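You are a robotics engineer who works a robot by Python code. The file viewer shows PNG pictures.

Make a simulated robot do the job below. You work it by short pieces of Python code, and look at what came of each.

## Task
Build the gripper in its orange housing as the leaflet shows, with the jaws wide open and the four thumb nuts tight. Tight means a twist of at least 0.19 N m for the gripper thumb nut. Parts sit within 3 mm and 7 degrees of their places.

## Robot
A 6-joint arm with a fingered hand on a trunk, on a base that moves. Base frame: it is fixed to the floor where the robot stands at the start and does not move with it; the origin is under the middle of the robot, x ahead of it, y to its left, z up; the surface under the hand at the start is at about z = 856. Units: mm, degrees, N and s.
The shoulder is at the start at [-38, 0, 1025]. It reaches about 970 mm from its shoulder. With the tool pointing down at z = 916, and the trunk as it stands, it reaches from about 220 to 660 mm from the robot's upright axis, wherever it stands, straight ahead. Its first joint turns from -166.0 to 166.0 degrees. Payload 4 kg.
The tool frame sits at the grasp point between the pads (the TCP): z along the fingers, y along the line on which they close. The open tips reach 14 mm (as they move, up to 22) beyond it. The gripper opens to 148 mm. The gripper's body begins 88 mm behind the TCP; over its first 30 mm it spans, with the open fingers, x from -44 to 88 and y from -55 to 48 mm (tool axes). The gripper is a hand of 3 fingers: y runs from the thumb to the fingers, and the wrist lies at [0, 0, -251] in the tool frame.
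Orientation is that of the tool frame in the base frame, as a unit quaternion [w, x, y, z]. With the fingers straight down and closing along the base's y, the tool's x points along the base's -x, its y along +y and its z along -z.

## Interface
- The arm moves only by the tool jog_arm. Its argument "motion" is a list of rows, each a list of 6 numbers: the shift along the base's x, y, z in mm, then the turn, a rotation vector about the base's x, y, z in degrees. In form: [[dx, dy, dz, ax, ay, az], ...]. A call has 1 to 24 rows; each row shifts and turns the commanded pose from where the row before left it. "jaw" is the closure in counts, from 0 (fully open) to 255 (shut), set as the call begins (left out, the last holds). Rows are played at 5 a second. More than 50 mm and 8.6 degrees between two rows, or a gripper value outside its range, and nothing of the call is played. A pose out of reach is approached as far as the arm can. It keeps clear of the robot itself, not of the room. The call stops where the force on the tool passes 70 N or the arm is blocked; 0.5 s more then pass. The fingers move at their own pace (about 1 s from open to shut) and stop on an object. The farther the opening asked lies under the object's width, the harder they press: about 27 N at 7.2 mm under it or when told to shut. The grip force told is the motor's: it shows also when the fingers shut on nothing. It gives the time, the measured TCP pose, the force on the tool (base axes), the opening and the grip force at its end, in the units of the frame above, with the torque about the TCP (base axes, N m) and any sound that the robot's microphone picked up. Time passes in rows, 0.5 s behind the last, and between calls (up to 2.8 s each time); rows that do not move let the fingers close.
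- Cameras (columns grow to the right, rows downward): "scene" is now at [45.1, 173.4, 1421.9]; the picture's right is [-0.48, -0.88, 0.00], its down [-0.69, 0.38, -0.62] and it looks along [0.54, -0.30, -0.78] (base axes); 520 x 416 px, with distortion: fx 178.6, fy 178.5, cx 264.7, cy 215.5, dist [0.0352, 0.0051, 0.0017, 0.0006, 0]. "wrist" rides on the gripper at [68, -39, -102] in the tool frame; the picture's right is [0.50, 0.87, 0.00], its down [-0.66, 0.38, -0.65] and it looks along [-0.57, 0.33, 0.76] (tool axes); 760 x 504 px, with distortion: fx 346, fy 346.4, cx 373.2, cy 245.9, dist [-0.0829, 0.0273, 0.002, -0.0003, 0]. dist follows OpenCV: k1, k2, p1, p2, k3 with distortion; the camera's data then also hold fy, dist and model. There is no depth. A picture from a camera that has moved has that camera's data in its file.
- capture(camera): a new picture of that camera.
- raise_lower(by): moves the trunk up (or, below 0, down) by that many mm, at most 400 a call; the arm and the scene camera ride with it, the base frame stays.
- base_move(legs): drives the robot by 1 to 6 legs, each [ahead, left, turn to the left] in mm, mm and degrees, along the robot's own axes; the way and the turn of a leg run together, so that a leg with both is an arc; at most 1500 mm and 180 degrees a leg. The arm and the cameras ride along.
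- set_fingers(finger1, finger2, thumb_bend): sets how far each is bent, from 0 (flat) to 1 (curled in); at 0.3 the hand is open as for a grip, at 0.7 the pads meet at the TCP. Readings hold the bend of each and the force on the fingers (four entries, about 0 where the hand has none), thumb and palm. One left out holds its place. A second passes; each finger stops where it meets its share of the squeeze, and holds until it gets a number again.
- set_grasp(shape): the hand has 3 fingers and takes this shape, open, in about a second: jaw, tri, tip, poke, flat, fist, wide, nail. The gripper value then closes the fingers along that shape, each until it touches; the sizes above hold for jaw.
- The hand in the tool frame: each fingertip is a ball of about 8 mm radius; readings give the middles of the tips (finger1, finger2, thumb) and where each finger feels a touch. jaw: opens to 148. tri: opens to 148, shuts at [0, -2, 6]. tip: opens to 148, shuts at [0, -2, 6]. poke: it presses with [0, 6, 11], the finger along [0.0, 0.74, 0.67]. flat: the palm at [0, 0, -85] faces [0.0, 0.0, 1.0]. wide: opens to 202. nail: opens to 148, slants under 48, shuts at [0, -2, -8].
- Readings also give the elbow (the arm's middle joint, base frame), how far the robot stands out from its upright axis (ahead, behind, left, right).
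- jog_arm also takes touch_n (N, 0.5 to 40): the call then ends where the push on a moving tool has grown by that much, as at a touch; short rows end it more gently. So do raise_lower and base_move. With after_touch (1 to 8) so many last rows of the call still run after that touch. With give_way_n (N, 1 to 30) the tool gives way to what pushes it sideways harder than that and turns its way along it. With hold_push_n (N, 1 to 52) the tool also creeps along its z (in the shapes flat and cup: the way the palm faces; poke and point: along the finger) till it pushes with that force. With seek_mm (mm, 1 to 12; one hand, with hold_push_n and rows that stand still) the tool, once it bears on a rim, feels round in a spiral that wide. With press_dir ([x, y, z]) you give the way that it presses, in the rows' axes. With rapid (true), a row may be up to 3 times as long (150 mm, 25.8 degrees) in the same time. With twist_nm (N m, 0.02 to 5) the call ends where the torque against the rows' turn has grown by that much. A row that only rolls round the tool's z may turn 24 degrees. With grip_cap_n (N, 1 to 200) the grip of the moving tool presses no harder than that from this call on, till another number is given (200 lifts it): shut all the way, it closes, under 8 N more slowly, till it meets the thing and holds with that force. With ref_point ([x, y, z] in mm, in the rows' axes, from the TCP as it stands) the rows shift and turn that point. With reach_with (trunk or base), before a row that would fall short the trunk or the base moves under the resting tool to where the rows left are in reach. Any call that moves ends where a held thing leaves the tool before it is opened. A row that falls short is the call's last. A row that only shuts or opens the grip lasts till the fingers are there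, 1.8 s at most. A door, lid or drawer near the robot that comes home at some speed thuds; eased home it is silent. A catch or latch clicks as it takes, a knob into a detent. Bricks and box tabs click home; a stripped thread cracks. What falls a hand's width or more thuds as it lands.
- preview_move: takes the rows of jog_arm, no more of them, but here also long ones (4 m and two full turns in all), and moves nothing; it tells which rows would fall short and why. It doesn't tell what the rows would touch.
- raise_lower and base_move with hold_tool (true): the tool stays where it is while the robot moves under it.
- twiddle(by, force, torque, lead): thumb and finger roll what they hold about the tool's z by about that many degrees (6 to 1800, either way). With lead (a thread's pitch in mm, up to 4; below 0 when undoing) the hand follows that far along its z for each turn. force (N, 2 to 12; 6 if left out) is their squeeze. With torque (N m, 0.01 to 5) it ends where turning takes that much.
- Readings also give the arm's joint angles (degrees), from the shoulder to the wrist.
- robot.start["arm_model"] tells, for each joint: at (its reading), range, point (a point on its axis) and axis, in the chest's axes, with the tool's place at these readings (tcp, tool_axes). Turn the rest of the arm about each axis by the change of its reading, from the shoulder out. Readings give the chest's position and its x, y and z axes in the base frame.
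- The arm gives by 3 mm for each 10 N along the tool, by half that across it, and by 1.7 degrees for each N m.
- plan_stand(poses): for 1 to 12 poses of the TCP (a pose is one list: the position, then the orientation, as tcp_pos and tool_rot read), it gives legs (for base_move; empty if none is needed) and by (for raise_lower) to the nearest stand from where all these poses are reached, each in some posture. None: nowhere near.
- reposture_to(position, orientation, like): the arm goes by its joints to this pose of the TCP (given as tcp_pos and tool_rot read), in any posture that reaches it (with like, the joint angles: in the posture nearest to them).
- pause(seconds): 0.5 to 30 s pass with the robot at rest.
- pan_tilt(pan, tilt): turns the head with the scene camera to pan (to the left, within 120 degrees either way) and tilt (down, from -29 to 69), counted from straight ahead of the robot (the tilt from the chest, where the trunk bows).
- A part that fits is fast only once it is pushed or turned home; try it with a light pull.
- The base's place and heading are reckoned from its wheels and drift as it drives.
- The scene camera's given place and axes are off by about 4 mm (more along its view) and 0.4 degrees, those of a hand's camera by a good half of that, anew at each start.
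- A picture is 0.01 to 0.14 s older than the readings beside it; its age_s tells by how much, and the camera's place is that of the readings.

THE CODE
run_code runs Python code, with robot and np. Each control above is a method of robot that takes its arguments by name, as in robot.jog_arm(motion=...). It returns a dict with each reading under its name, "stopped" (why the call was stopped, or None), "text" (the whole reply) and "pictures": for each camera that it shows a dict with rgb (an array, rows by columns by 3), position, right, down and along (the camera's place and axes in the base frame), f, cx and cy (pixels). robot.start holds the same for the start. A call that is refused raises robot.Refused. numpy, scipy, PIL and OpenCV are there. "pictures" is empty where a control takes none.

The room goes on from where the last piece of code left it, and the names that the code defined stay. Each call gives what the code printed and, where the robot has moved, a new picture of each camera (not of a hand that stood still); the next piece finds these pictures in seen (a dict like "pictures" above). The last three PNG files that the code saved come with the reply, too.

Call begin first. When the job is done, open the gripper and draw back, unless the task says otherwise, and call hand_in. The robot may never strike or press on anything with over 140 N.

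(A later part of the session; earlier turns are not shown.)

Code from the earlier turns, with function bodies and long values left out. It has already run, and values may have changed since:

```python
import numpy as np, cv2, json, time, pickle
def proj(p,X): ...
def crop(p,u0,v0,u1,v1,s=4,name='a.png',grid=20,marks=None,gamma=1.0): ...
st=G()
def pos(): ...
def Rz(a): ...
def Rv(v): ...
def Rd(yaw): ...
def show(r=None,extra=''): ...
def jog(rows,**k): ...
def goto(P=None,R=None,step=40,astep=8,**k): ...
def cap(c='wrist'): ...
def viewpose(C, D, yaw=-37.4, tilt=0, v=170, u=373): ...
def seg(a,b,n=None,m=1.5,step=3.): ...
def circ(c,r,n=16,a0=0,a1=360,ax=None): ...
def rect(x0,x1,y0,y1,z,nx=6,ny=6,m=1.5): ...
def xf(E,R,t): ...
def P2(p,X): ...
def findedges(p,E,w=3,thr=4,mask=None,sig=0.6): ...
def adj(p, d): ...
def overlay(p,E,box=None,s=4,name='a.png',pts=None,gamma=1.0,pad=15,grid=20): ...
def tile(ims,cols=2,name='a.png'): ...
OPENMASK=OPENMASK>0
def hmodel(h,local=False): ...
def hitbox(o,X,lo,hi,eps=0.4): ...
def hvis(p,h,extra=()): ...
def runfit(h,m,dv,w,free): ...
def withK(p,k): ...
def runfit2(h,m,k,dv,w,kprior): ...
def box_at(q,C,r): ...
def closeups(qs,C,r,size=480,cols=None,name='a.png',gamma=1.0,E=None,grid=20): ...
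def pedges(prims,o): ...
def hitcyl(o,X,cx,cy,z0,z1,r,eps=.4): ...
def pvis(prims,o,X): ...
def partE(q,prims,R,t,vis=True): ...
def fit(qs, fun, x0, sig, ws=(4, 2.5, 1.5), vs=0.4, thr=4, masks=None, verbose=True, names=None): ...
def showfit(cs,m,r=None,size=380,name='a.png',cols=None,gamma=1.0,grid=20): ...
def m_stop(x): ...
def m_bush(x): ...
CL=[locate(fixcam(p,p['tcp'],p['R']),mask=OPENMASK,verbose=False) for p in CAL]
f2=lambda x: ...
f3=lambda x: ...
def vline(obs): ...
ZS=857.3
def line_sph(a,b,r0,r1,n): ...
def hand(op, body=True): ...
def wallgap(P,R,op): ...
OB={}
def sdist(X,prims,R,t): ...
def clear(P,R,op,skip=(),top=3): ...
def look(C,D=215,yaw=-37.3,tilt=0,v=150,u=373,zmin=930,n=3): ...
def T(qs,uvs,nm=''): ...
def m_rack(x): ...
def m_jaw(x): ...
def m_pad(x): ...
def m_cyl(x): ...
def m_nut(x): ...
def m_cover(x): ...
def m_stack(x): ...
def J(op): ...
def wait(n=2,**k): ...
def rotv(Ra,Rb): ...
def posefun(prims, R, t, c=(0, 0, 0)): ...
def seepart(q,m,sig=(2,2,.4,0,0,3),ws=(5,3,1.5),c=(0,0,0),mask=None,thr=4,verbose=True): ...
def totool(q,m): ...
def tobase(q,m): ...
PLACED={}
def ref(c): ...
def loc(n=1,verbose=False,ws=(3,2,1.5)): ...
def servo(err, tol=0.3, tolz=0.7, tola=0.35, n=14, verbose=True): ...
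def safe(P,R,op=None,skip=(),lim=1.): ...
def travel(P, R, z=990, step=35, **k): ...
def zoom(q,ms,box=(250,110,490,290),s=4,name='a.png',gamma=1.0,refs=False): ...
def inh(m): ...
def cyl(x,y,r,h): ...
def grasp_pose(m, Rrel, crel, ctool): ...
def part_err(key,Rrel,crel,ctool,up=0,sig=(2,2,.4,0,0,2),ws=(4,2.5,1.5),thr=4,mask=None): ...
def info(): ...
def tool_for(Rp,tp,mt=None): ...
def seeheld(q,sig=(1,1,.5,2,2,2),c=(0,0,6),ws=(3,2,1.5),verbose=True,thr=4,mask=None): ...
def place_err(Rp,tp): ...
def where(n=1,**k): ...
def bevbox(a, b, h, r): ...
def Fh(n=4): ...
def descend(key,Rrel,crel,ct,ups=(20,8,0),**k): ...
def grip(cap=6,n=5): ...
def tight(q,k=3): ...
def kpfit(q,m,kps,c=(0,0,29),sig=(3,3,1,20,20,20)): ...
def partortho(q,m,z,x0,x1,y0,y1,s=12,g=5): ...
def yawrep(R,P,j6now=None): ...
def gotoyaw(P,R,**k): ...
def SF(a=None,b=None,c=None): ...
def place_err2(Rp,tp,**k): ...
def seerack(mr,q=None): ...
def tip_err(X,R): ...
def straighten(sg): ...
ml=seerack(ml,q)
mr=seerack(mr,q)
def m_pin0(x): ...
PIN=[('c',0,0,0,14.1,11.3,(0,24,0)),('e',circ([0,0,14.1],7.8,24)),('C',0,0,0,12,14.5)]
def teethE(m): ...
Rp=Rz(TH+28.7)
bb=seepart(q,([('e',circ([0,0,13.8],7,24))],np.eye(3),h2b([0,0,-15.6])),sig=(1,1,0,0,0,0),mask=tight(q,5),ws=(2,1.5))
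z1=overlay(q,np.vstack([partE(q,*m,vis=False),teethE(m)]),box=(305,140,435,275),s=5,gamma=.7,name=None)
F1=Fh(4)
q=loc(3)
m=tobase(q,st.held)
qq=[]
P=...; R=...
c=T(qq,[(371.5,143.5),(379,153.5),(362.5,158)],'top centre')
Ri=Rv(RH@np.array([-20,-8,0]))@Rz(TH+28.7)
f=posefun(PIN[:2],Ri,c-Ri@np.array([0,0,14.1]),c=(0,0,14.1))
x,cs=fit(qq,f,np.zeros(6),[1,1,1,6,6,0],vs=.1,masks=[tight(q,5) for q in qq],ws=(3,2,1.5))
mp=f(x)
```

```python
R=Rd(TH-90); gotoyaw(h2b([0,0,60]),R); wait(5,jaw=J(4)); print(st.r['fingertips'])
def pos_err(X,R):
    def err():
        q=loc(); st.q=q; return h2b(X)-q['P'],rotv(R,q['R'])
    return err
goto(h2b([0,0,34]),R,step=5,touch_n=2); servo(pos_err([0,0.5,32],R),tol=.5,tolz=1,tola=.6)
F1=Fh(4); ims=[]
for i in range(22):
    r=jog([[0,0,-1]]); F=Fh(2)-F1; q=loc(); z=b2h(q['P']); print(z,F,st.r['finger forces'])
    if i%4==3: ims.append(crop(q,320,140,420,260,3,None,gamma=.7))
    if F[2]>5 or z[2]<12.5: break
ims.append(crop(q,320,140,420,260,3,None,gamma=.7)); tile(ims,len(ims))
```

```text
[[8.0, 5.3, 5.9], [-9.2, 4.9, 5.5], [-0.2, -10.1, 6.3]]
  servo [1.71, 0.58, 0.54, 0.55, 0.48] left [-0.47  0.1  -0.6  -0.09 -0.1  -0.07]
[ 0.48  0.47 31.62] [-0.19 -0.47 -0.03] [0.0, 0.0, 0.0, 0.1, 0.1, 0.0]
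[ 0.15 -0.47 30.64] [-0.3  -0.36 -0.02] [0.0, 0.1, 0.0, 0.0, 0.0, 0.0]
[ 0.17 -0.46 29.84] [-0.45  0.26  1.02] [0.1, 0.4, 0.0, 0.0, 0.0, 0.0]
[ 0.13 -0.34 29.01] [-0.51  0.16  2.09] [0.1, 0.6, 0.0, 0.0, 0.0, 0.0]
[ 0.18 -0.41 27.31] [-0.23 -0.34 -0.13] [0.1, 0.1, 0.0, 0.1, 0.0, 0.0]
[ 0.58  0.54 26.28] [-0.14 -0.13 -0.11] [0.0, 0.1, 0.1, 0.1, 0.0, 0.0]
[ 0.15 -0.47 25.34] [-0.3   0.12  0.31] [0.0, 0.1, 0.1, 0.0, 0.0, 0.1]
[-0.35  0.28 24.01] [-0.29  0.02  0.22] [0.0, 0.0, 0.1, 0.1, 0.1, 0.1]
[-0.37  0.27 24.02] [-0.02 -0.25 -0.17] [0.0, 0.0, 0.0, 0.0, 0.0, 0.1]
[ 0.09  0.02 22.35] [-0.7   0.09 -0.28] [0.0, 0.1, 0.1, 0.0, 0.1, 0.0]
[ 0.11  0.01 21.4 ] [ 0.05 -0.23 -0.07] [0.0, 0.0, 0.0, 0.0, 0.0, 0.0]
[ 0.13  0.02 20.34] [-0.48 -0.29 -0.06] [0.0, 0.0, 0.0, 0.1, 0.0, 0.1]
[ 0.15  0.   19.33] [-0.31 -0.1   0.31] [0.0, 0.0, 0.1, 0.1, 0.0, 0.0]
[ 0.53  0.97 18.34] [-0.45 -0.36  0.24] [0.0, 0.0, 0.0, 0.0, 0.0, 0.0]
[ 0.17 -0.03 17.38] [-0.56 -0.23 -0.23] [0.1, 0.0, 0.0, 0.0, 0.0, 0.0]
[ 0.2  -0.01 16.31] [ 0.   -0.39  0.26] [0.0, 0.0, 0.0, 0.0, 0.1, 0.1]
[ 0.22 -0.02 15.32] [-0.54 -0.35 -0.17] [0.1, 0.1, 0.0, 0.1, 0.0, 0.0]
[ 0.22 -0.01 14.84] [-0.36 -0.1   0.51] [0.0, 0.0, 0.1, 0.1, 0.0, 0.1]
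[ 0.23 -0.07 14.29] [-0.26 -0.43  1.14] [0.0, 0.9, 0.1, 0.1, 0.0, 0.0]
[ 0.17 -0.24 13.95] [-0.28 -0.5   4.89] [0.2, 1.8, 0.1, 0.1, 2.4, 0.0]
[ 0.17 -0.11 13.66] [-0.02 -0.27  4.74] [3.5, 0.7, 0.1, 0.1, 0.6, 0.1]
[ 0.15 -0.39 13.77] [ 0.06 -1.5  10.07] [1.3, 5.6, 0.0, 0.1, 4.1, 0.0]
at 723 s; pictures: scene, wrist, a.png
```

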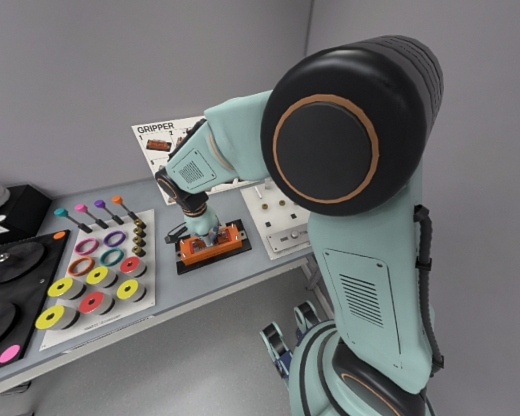

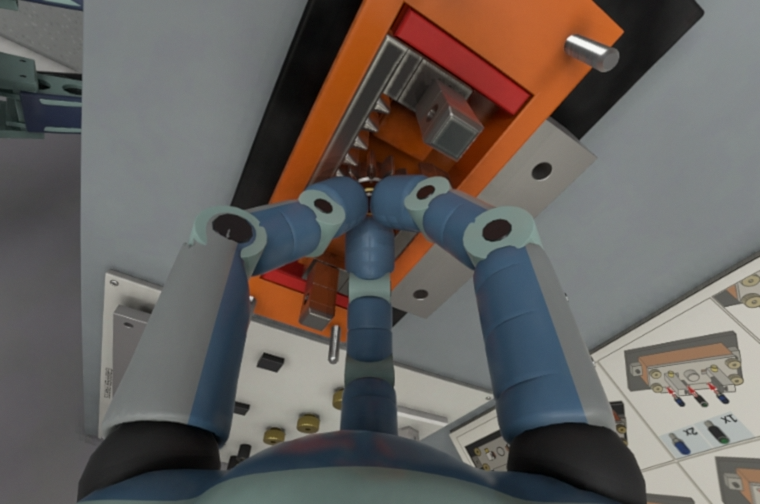

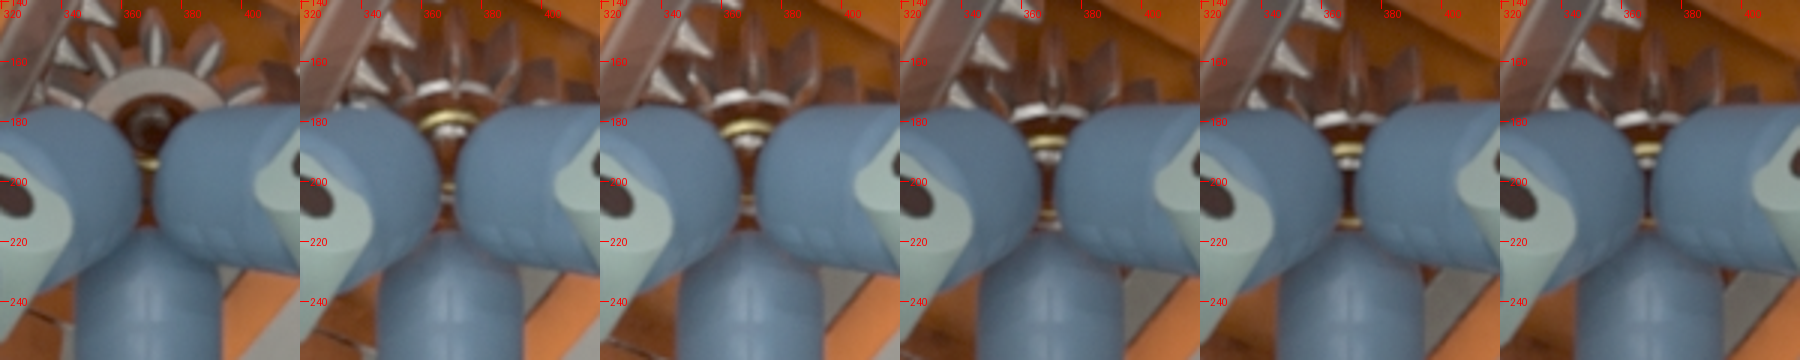

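```python
jog([[0,0,2]]*2+[[0,0,8]]*5); wait(3,jaw=J(90))
qq=[]
for yaw,t in ((-97,-15),(-37,0)):
    P,R=viewpose(h2b([0,0,0]),182,yaw,t,150); gotoyaw(P,R); wait(1); qq.append(loc(3))
f=posefun(PIN[:2],Rz(TH+28.7),h2b([0,0,-15.4]),c=(0,0,14.1))
x,cs=fit(qq,f,np.zeros(6),[1,1,2,3,3,0],vs=.1,masks=[tight(q,5) for q in qq],ws=(3,2,1.5)); mp=f(x); print(inh(mp))
ml=seerack(ml,qq[0]); mr=seerack(mr,qq[0]); print(inh(ml),inh(mr))
tile([partortho(qq[0],(None,RH,OH),-1,-32,32,-72,72,s=10)],1)
```

```text
fit  [ 0.37 -0.53  1.3   0.38  1.09  0.  ] +- [0.13 0.09 0.37 1.33 0.96 0.  ] n=85 in=58 med=0.30
h [  0.16  -0.42 -14.09] yaw 28.70 tilt [ 1.13 -0.24]
h [ -0.12  47.6  -15.64] yaw 0.20 tilt [0. 0.] h [  0.21 -47.52 -15.41] yaw 179.78 tilt [0. 0.]
at 730 s; pictures: scene, wrist, a.png
```

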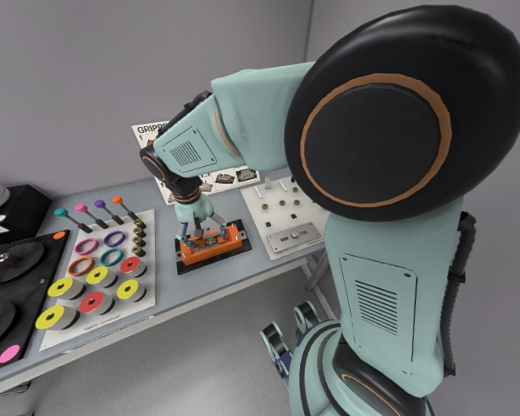

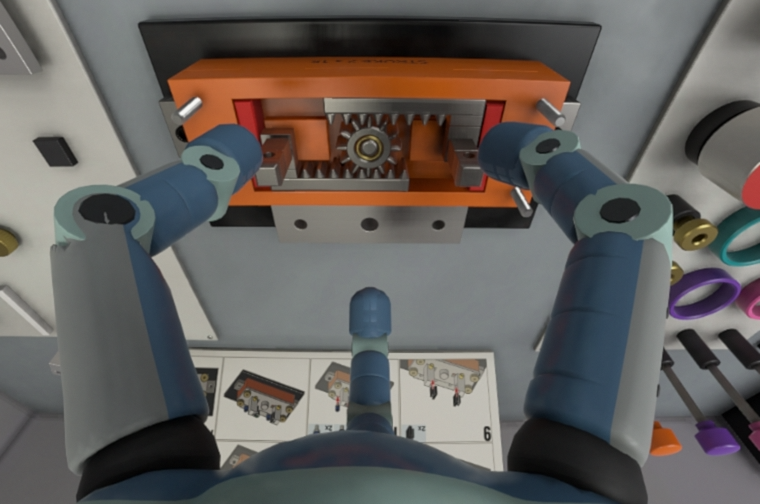

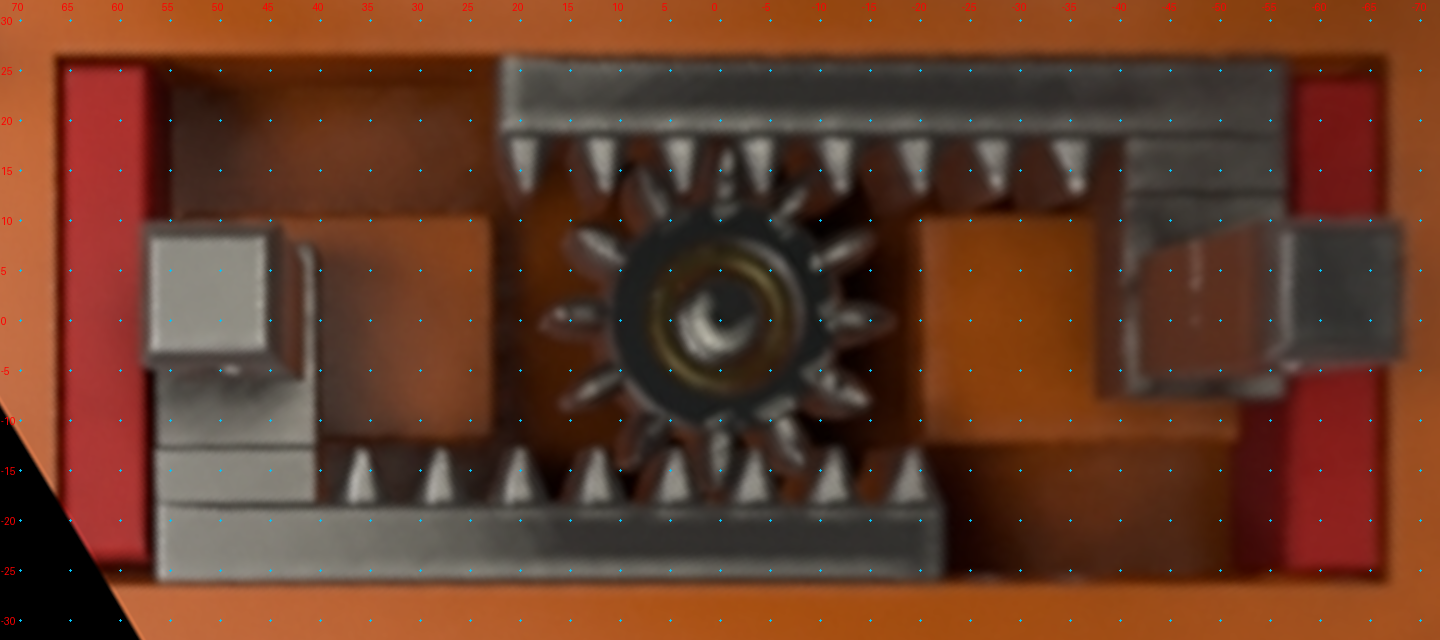

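```python
PLACED['pinion']=([('C',0,0,0,15,17)],np.eye(3),h2b([0,0,-15.5])); PLACED['rackL']=ml; PLACED['rackR']=mr
goto(pos()+[0,0,35]); wait(3,jaw=0)
C=[298,-83,868]
qv=[look(C,D=D,yaw=y,tilt=t,v=v) for y,t,D,v in ((-37,0,235,170),(-37,10,235,210),(-127,0,245,170),(-217,0,230,170),(-217,-18,235,190))]
def m_cover(x):
    W,L,z0,t,sx,sy0,sy1,hr,kr,kh,hx,hy=x[4:16]
    return [('b',[-W,-L,z0],[W,L,t],(10,24,0)),('e',rect(-sx,sx,sy0,sy1,t,4,8)),('e',rect(-sx,sx,-sy1,-sy0,t,4,8)),('c',0,0,t,kh,kr,(24,24,6))]+[('e',circ([a*hx,b*hy,t],hr,12)) for a in (1,-1) for b in (1,-1)],Rz(x[3]),x[:3]
c=T(qv[:2]+qv[3:],[proj(q,[298,-83,885]) for q in qv[:2]+qv[3:]])
xcv,cs=fit(qv,m_cover,[297.8,-83.4,ZS,-6.5,36,95,4,10,6.8,23,55.3,3.5,13,27,25,84],[2,2,0,1,1,1,3,3,1,1,1,1,1,5,1,1],ws=(6,4,2.5,1.5),masks=[OPENMASK]*5)
m=m_cover(xcv); tile([zoom(cs[1],[m],box=(180,120,580,290),s=3.6,name=None),zoom(cs[3],[m],box=(180,80,580,250),s=3.6,name=None)],1)
```

```text
[298. -83. 885.] h [ -68.05 -278.93  -17.69] z 27.7 [0. 0. 0. 0.]
  fit  [297.77 -85.87 857.3   -6.77  36.3   97.53  10.17  10.11   6.78  24.66  55.45   3.63  11.55  26.45  25.68  83.37] +- [0.19 0.19 0.   0.03 0.06 0.15 0.37 0.37 0.06 0.16 0.18 0.05 0.04 0.36 0.08 0.15] n=624 in=413 med=0.29
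at 743 s; pictures: scene, wrist, a.png
```

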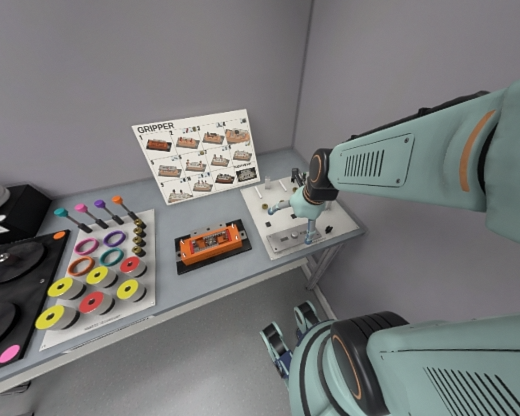

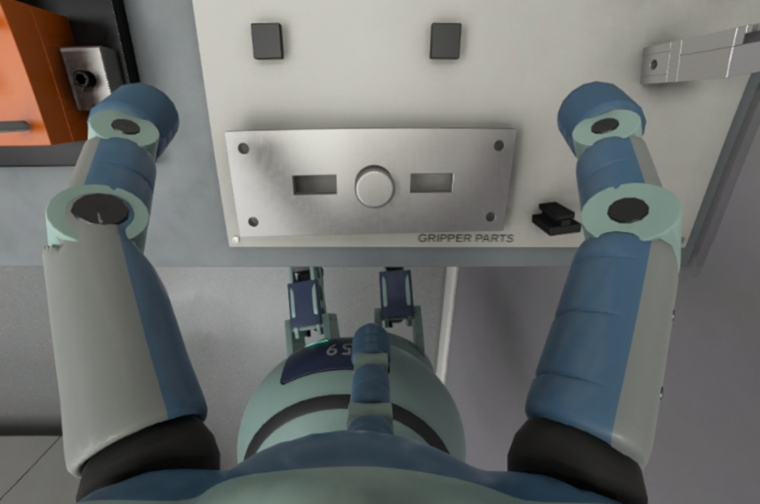

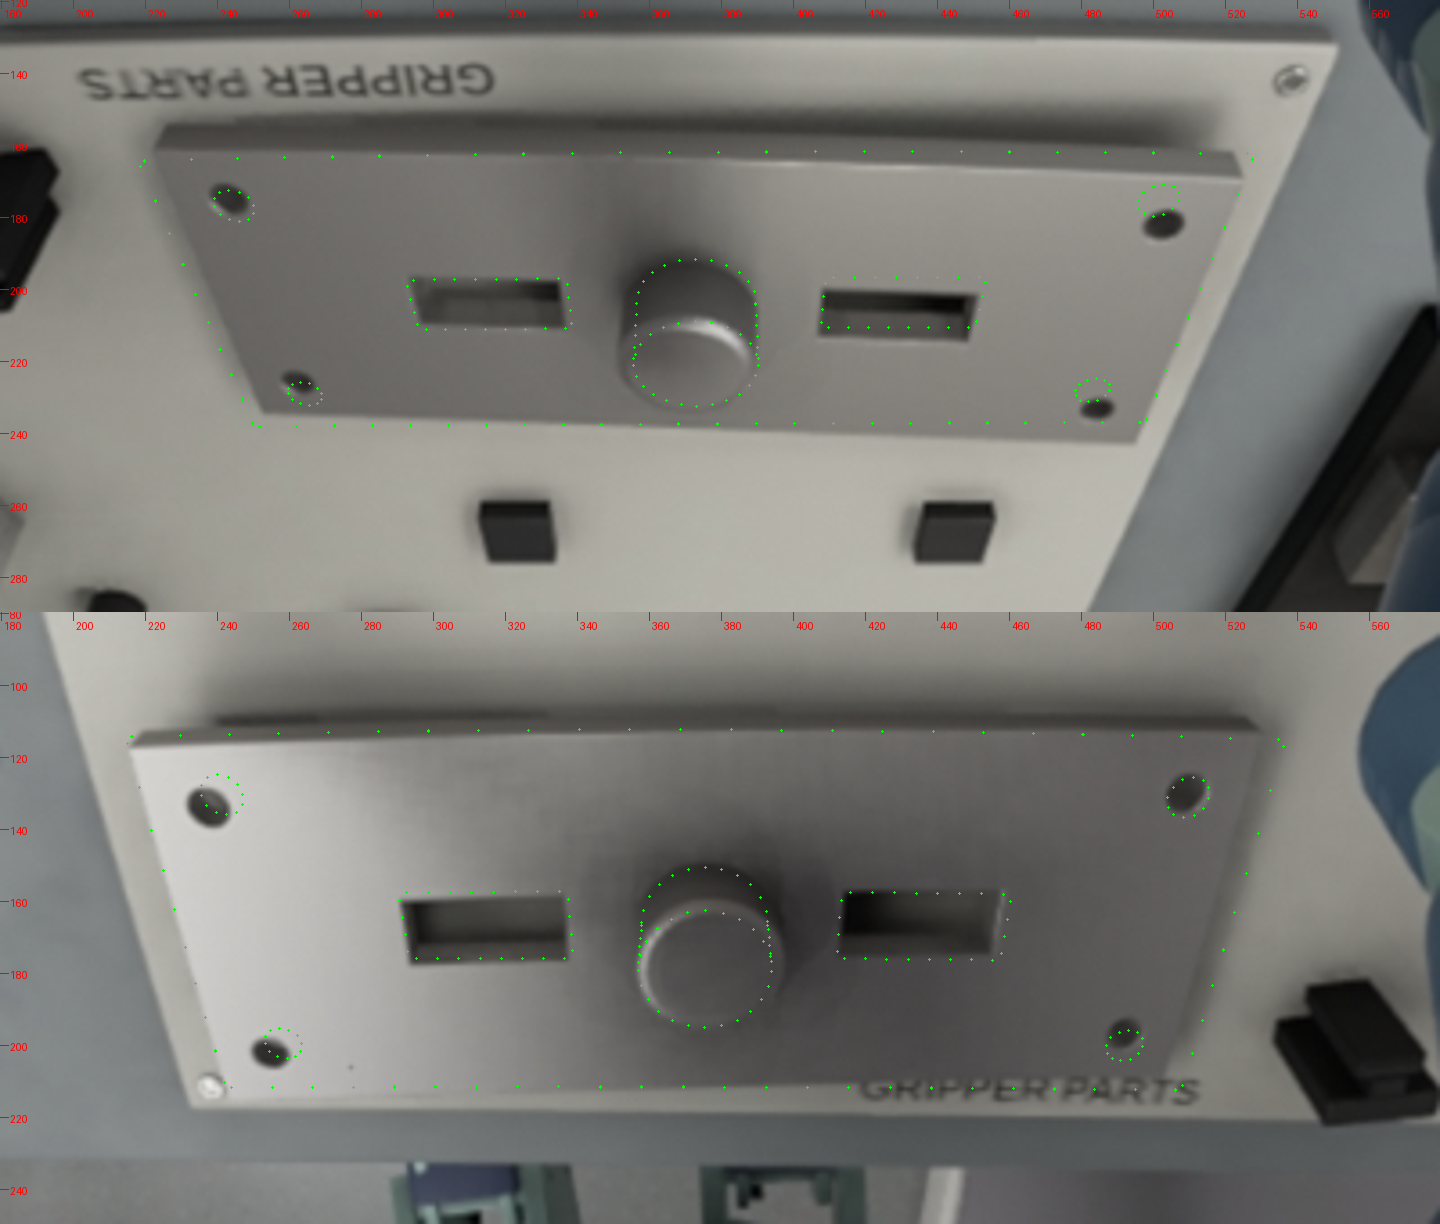

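```python
a=[T([qv[1],qv[3],qv[4]],u,n) for n,u in (('near-left',[(503,181.5),(255,202),(253,221.5)]),('far-left',[(484.5,233),(237.5,134),(243.5,148.5)]),('near-right',[(243.5,175),(492,196.5),(491,216.5)]),('far-right',[(262.5,225.5),(509,130),(499,145.5)]))]
a=np.array(a); c=a.mean(0); ey=(a[0]+a[1]-a[2]-a[3]); ey/=np.linalg.norm(ey); ex=a[1]+a[3]-a[0]-a[2]; ex-=ey*(ex@ey); ex/=np.linalg.norm(ex); Rc0=np.c_[ex,ey,np.cross(ex,ey)]
def m_cover(x):
    W,L,t,sx,sy0,sy1,hr,kr,kh,hx,hy=x[6:17]
    return [('b',[-W,-L,-t],[W,L,0],(10,24,0)),('e',rect(-sx,sx,sy0,sy1,0,4,8)),('e',rect(-sx,sx,-sy1,-sy0,0,4,8)),('c',0,0,0,kh,kr,(24,24,6))]+[('e',circ([a*hx,b*hy,0],hr,12)) for a in (1,-1) for b in (1,-1)],Rv(x[3:6])@Rc0,x[:3]
xcv,cs=fit(qv,m_cover,[*c,0,0,0,36,95,6,6.8,24.5,55.3,3.6,12.5,17,25,84],[1,1,1,1,1,1,1,1,2,1,1,1,1,1,3,1,1],ws=(4,2.5,1.5),masks=[OPENMASK]*5)
m=m_cover(xcv); print(inh(m)); tile([zoom(cs[1],[m],box=(200,140,550,260),s=4,name=None,gamma=.7),zoom(cs[3],[m],box=(200,90,550,225),s=4,name=None,gamma=.7)],1)
```

```text
near-left [283.06   0.91 872.  ] h [ -93.59 -197.62  -30.68] z 14.7 [1.2 0.1 1.2]
far-left [332.89  -5.22 872.26] h [ -43.38 -197.33  -30.42] z 15.0 [1.  0.4 1. ]
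near-right [ 262.73 -166.96  864.03] h [ -92.31 -366.71  -38.65] z 6.7 [0.7 0.4 0.6]
far-right [ 312.42 -172.91  863.78] h [ -42.27 -366.27  -38.91] z 6.5 [0.8 0.4 0.9]
  fit  [297.84 -86.13 868.28   0.11   0.03   0.04  36.11  95.32   7.49   6.67  25.07  54.41   3.37  12.93  15.21  25.14  84.44] +- [0.18 0.18 0.34 0.03 0.06 0.01 0.06 0.14 0.11 0.03 0.07 0.1  0.02 0.03 0.12 0.05 0.13] n=1049 in=883 med=0.21
h [ -67.81 -282.06  -34.41] yaw 0.44 tilt [ 0.06 -2.89]
at 743 s; pictures: a.png
```

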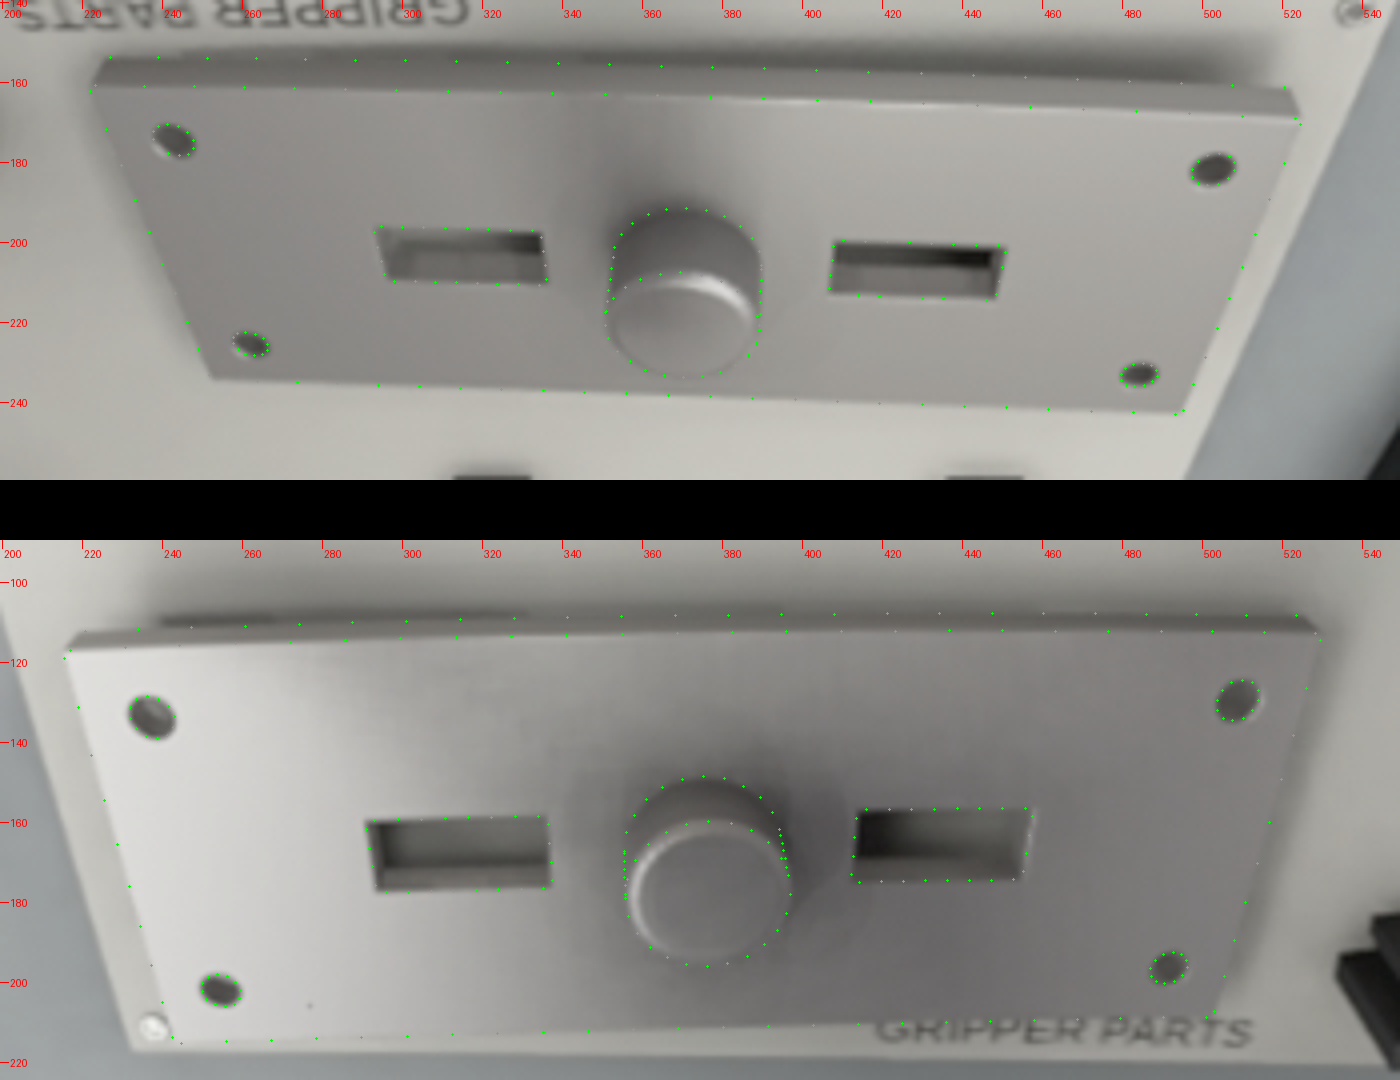

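```python
CLAMP=[('B',[-17,-123,-42],[17,123,-24]),('B',[36,-62,-42],[74,62,-10])]
fb=lambda x:([('b',[-x[0],-x[1],x[2]],[x[0],x[1],-1],(0,0,6)),('e',rect(-x[0],x[0],-x[1],x[1],x[2],8,24))]+CLAMP,RH,OH)
xlow,_=fit(CL,fb,[36,95,-41.3],[.5,.5,1],vs=0,masks=[OPENMASK]*len(CL),ws=(2.5,1.5))
LOW=fb(xlow); st.extra=[LOW]
COV=[('b',[-36,-95,-6],[36,95,0],(10,24,0)),('e',rect(-6.67,6.67,25,54.3,0,4,8)),('e',rect(-6.67,6.67,-54.3,-25,0,4,8)),('c',0,0,0,15.1,12.9,(24,24,6))]+[('e',circ([a*25,b*84,0],3.37,12)) for a in (1,-1) for b in (1,-1)]
mc=(COV,m[1],m[2]); OB['cover']=mc
Rrel=Rd(-30); crel=[0,0,9.3]; ct=[0,0,6]
P,R=grasp_pose(mc,Rrel,crel,ct); print(clear(P,R,38))
Pp,Rpp=grasp_pose((None,RH,h2b([0,0,6])),Rrel,crel,ct); print(clear(Pp,Rpp,26),clear(Pp,Rpp,34))
wait(2,jaw=J(38)); travel(P+[0,0,50],R,z=975)
descend('cover',Rrel,crel,ct,ups=(22,10,0),sig=(2,2,1,.3,.3,1)); m0=st.m; print(totool(st.q,m0)[2],inh(m0)); F0=Fh(6)
grip(8,3); grip(18,3)
q=snap(2); m=seepart(q,m0,sig=(2,2,1,1,1,2),c=(0,0,9)); mt=totool(q,m); print(mt[2],inh(m))
st.held=mt; OB.pop('cover')
jog([[0,0,2]]*4+[[0,0,5]]*2); show(); info(); print('weight',Fh(6)-F0)
q2=snap(2); m2=seeheld(q2,sig=(1,1,1,3,3,3),c=(0,0,9),ws=(5,3,1.5)); print(st.held[2],inh(m2))
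zoom(q2,[m2],box=(100,70,640,320),s=2.7,gamma=.8)
```

```text
fit  [ 35.91  94.85 -39.86] +- [0.03 0.08 0.13] n=216 in=195 med=0.17
[('cover', 1.3), ('sheet', 11.1), ('padB', 59.9)]
[('rackL', 6.7), ('rackR', 6.8), ('housing', 8.2)] [('rackL', 5.9), ('rackR', 6.1), ('housing', 7.4)]
  servo [0.78, 0.42, 0.39] left [ 0.11  0.38 -0.01 -0.2  -0.09  0.35]
[ 0.1   0.33 15.34] h [ -67.93 -281.48  -33.57] yaw 0.42 tilt [-0.   -2.88]
 t=761 P [298.1, -86.7, 884.4] yaw -37.3 z [0.005, 0.051, -0.999] F [0.4, -0.4, -0.2] T [0.01, -0.02, -0.04] op 21.5 gf 7.9 ff [7.2, 7.6, 0.1, 0.0, 6.4, 0.1]  
   tips [[16.4, 7.9, 6.4], [-15.5, 8.6, 5.9], [-0.5, -17.6, 5.2]] touch [[10.7, 6.8, 6.0], [-11.9, 6.9, 6.1], [-0.6, -11.8, 5.4]] op 21.5 gf 7.9 ff [7.2, 7.6, 0.1, 0.0, 6.4, 0.1] F [0.19, 0.06, -0.09]
 t=762 P [298.0, -86.7, 884.1] yaw -37.3 z [0.005, 0.051, -0.999] F [0.1, 0.1, -0.1] T [-0.02, -0.02, -0.05] op 20.9 gf 17.8 ff [15.4, 15.7, 0.0, 0.0, 14.4, 0.0]  
   tips [[15.4, 9.2, 5.3], [-15.5, 8.6, 5.9], [-0.3, -16.7, 4.8]] touch [[11.9, 6.9, 4.8], [-11.1, 5.9, 5.9], [0.3, -11.9, 5.2]] op 20.9 gf 17.8 ff [15.4, 15.7, 0.0, 0.0, 14.4, 0.0] F [0.03, -0.1, -0.1]
  fit  [-0.64 -0.28  0.5   0.06  0.06  0.26] +- [0.06 0.07 0.07 0.08 0.1  0.05] n=84 in=50 med=0.36
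[ 0.48  0.15 14.63] h [ -68.55 -281.83  -33.07] yaw 0.68 tilt [ 0.08 -2.92]
 t=764 P [297.3, -87.8, 901.5] yaw -37.2 z [0.005, 0.051, -0.999] F [-0.1, 0.2, -2.8] T [-0.02, -0.03, -0.02] op 20.9 gf 18.0 ff [15.7, 15.4, 0.0, 0.1, 14.2, 0.0]  
   tips [[15.4, 9.2, 5.3], [-14.4, 8.8, 6.1], [-0.3, -16.7, 4.8]] touch [[11.8, 8.0, 5.0], [-10.9, 6.5, 6.6], [-0.2, -11.2, 5.0]] op 20.9 gf 18.0 ff [15.7, 15.4, 0.0, 0.1, 14.2, 0.0] F [-0.1, 0.2, -2.8]
weight [ 0.03  0.07 -2.88]
  fit  [ 0.32  0.25 -0.12 -0.66  0.67  0.32] +- [0.05 0.07 0.06 0.06 0.09 0.04] n=99 in=61 med=0.34
[ 0.39  0.39 14.77] h [ -68.61 -282.18  -15.54] yaw 1.05 tilt [ 0.71 -2.16]
at 765 s; pictures: scene, wrist, a.png
```

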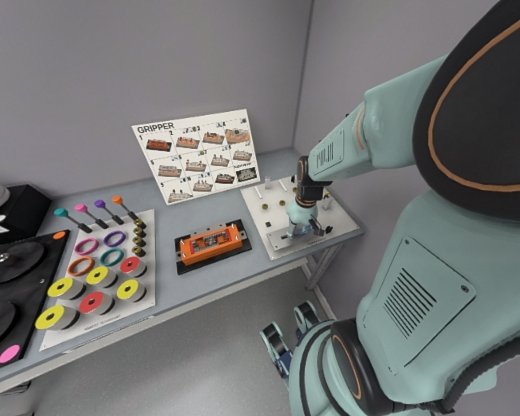

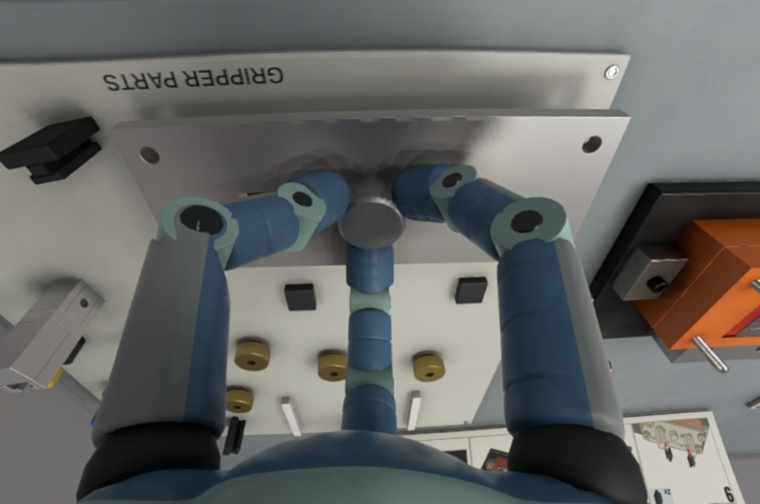

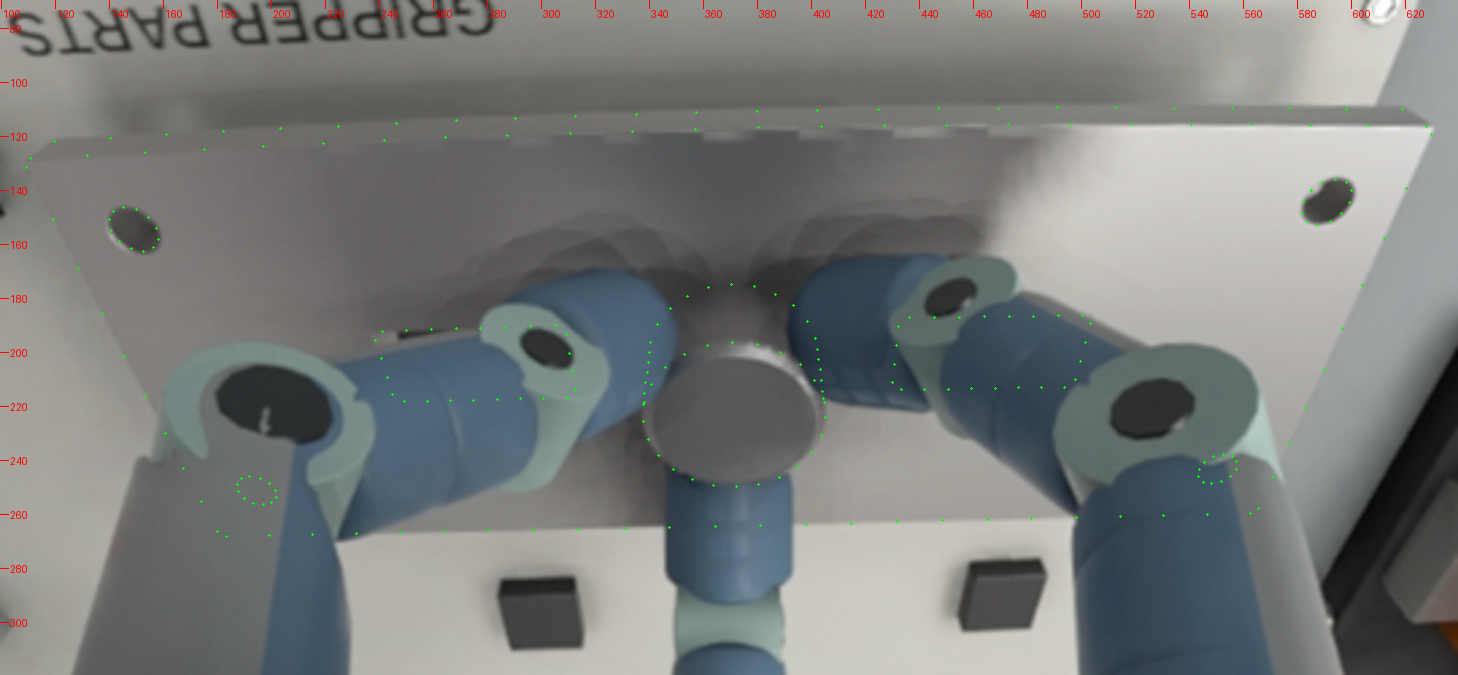

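```python
Rp=RH.copy()
P,R=tool_for(Rp,h2b([0,0,52])); travel(P,R,z=985,step=20); show(); info()
q=loc(2,True); m=seeheld(q,sig=(1,1,1,2,2,2),c=(0,0,9),ws=(4,2.5,1.5)); print(inh(m),st.held[2])
zoom(q,[m],box=(90,10,650,320),s=2.7,gamma=.8,refs=True)
crop(cap('scene'),230,160,370,270,6,'b.png')
```

```text
t=771 P [398.7, 185.4, 970.7] yaw -38.3 z [0.012, 0.011, -1.0] F [0.0, 0.4, -2.8] T [-0.01, 0.02, 0.04] op 21.2 gf 17.8 ff [17.5, 18.2, 0.1, 0.0, 13.6, 0.1]  
   tips [[16.1, 10.1, 5.0], [-14.4, 8.8, 6.1], [-0.3, -16.7, 4.8]] touch [[11.2, 7.6, 5.3], [-11.5, 8.1, 5.6], [-0.3, -11.5, 4.9]] op 21.2 gf 17.8 ff [17.5, 18.2, 0.1, 0.0, 13.6, 0.1] F [0.46, -0.2, -3.13]
  loc n=106 in=96 med=0.12 d [ 0.04  0.01 -0.02 -0.31  0.55  0.12] P_h [-2.15 -0.24 67.51] yaw_h -30.95 z [0.0134, 0.0124, -0.9998]
  fit  [ 0.42  0.22 -0.15  0.1   0.22  0.24] +- [0.04 0.07 0.06 0.07 0.11 0.04] n=94 in=62 med=0.26
h [-1.77  0.79 52.6 ] yaw 0.24 tilt [ 0.19 -0.11] [ 0.24  0.81 14.93]
at 771 s; pictures: scene, wrist, a.png, b.png
```

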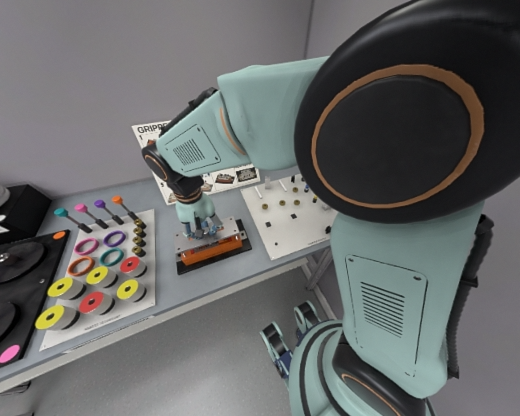

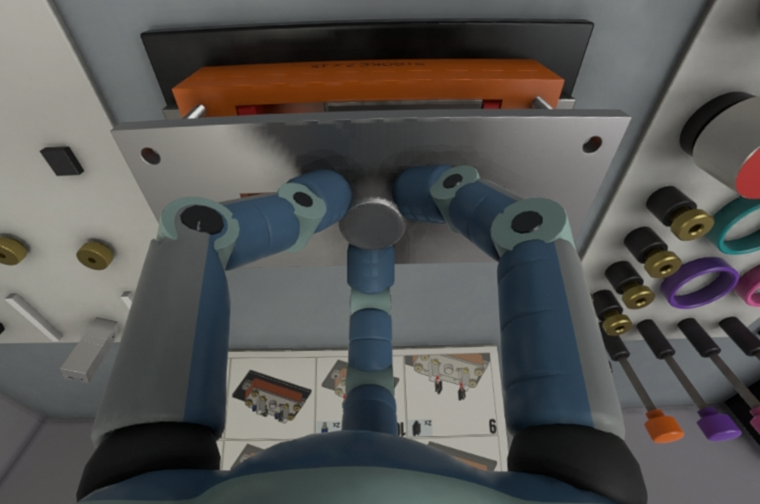

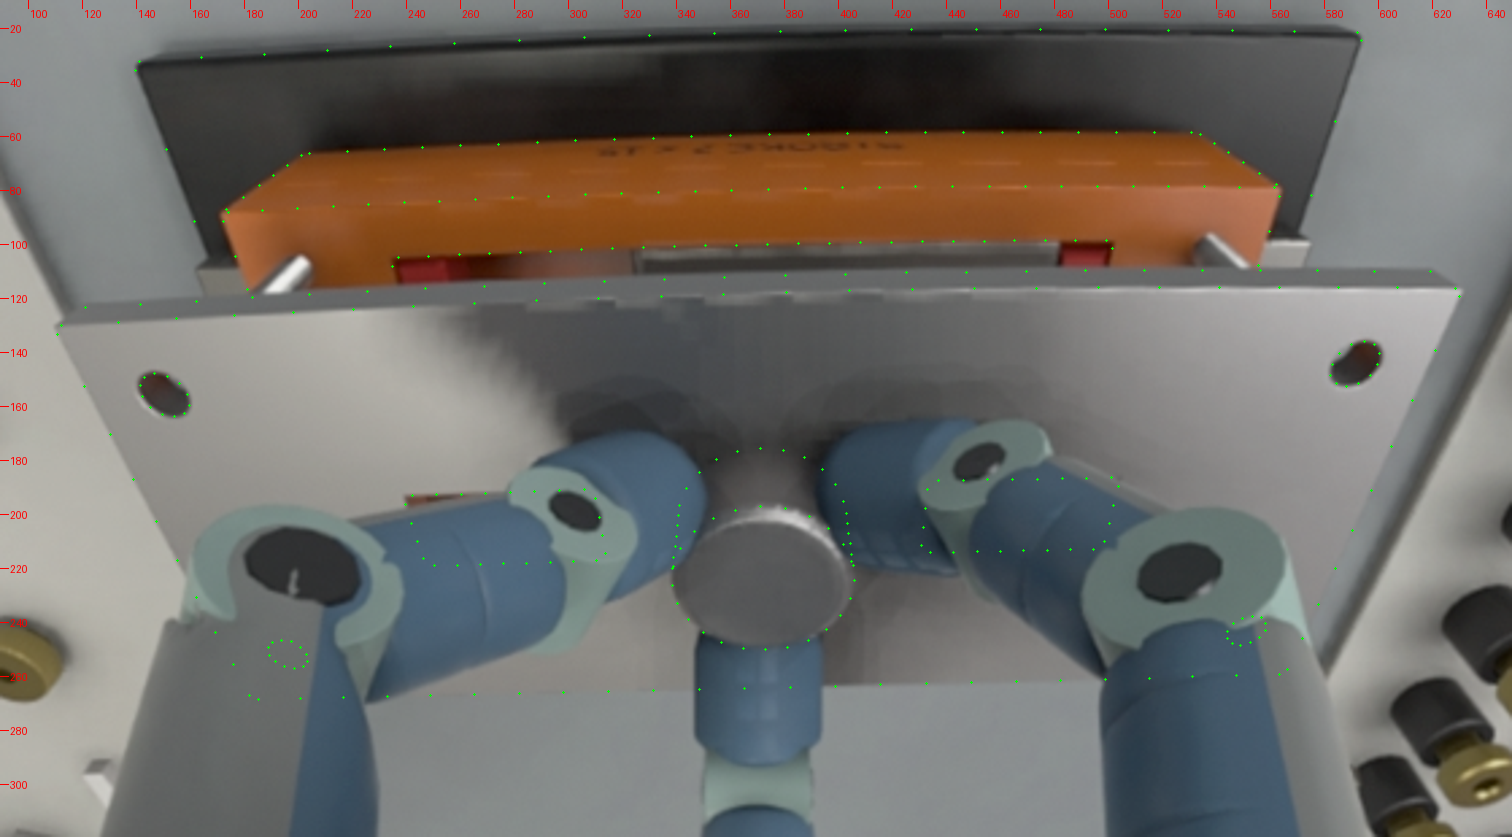

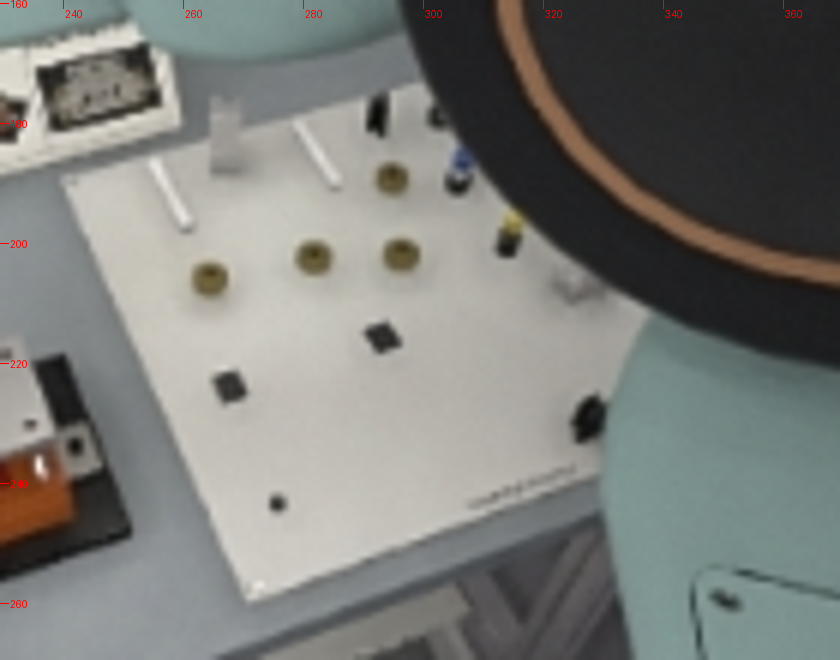

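```python
kw=dict(sig=(.5,.5,.5,.7,.7,.7),c=(0,0,9),ws=(2,1.5))
P,R=tool_for(Rp,h2b([0,0,38])); goto(P,R,step=4,touch_n=2)
e=servo(place_err2(Rp,h2b([0,0,36.5]),**kw),tol=.3,tolz=1,tola=.3); print(inh(st.m)); F1=Fh(4)
r=jog([[0,0,-1]]*7,touch_n=2); show(); print(Fh(3)-F1); q,m=where(c=(0,0,9),sig=(1,1,1,1,1,1))
if not r['stopped']:
    e=servo(place_err2(Rp,h2b([0,0,29.2]),**kw),tol=.25,tolz=.8,tola=.25,n=10); print(inh(st.m))
    r=jog([[0,0,-1]]*6,touch_n=2); show(); print(Fh(3)-F1); q,m=where(c=(0,0,9),sig=(1,1,1,1,1,1))
zoom(q,[m],box=(90,40,650,290),s=2.7,gamma=.8)
```

```text
servo [0.78, 0.99, 0.53, 0.56, 0.55, 0.54, 0.56, 0.67, 0.66, 0.95, 0.26, 0.3] left [-0.22  0.21 -0.22 -0.23 -0.07  0.12]
h [ 0.22 -0.13 36.72] yaw -0.12 tilt [ 0.1  -0.22]
 t=779 P [400.8, 182.7, 947.2] yaw -38.6 z [0.011, 0.013, -1.0] F [0.0, -0.4, -2.7] T [-0.03, 0.0, 0.0] op 21.0 gf 18.3 ff [17.8, 18.0, 0.0, 0.0, 13.1, 0.0]  
[ 0.37 -0.2  -0.24]
   held by arm h [ 0.74 -0.39 30.4 ] yaw -0.22 tilt [ 0.17 -0.17] (94, 71, 0.1659815968844204)
   held as seen h [ 0.77 -0.33 30.21] yaw -0.01 tilt [-0.05 -0.71]
  servo [0.9, 0.13, 0.81, 0.73, 0.79, 0.83, 0.77, 0.4, 0.38, 0.37] left [-0.37  0.01 -0.1   0.19 -0.14  0.  ]
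h [ 0.34 -0.02 29.3 ] yaw -0.00 tilt [0.12 0.21]
 t=784 P [401.3, 183.3, 940.5] yaw -38.6 z [0.002, -0.005, -1.0] F [0.0, 0.5, -2.8] T [0.0, -0.02, -0.01] op 20.9 gf 18.6 ff [17.8, 18.0, 0.1, 0.0, 13.2, 0.1]  
[ 0.2  -0.41 -0.05]
   held by arm h [ 0.55 -0.3  23.16] yaw 0.03 tilt [0.15 0.17] (104, 78, 0.14624631933380197)
   held as seen h [ 0.54 -0.3  23.01] yaw 0.11 tilt [0.39 0.17]
at 785 s; pictures: scene, wrist, a.png
```

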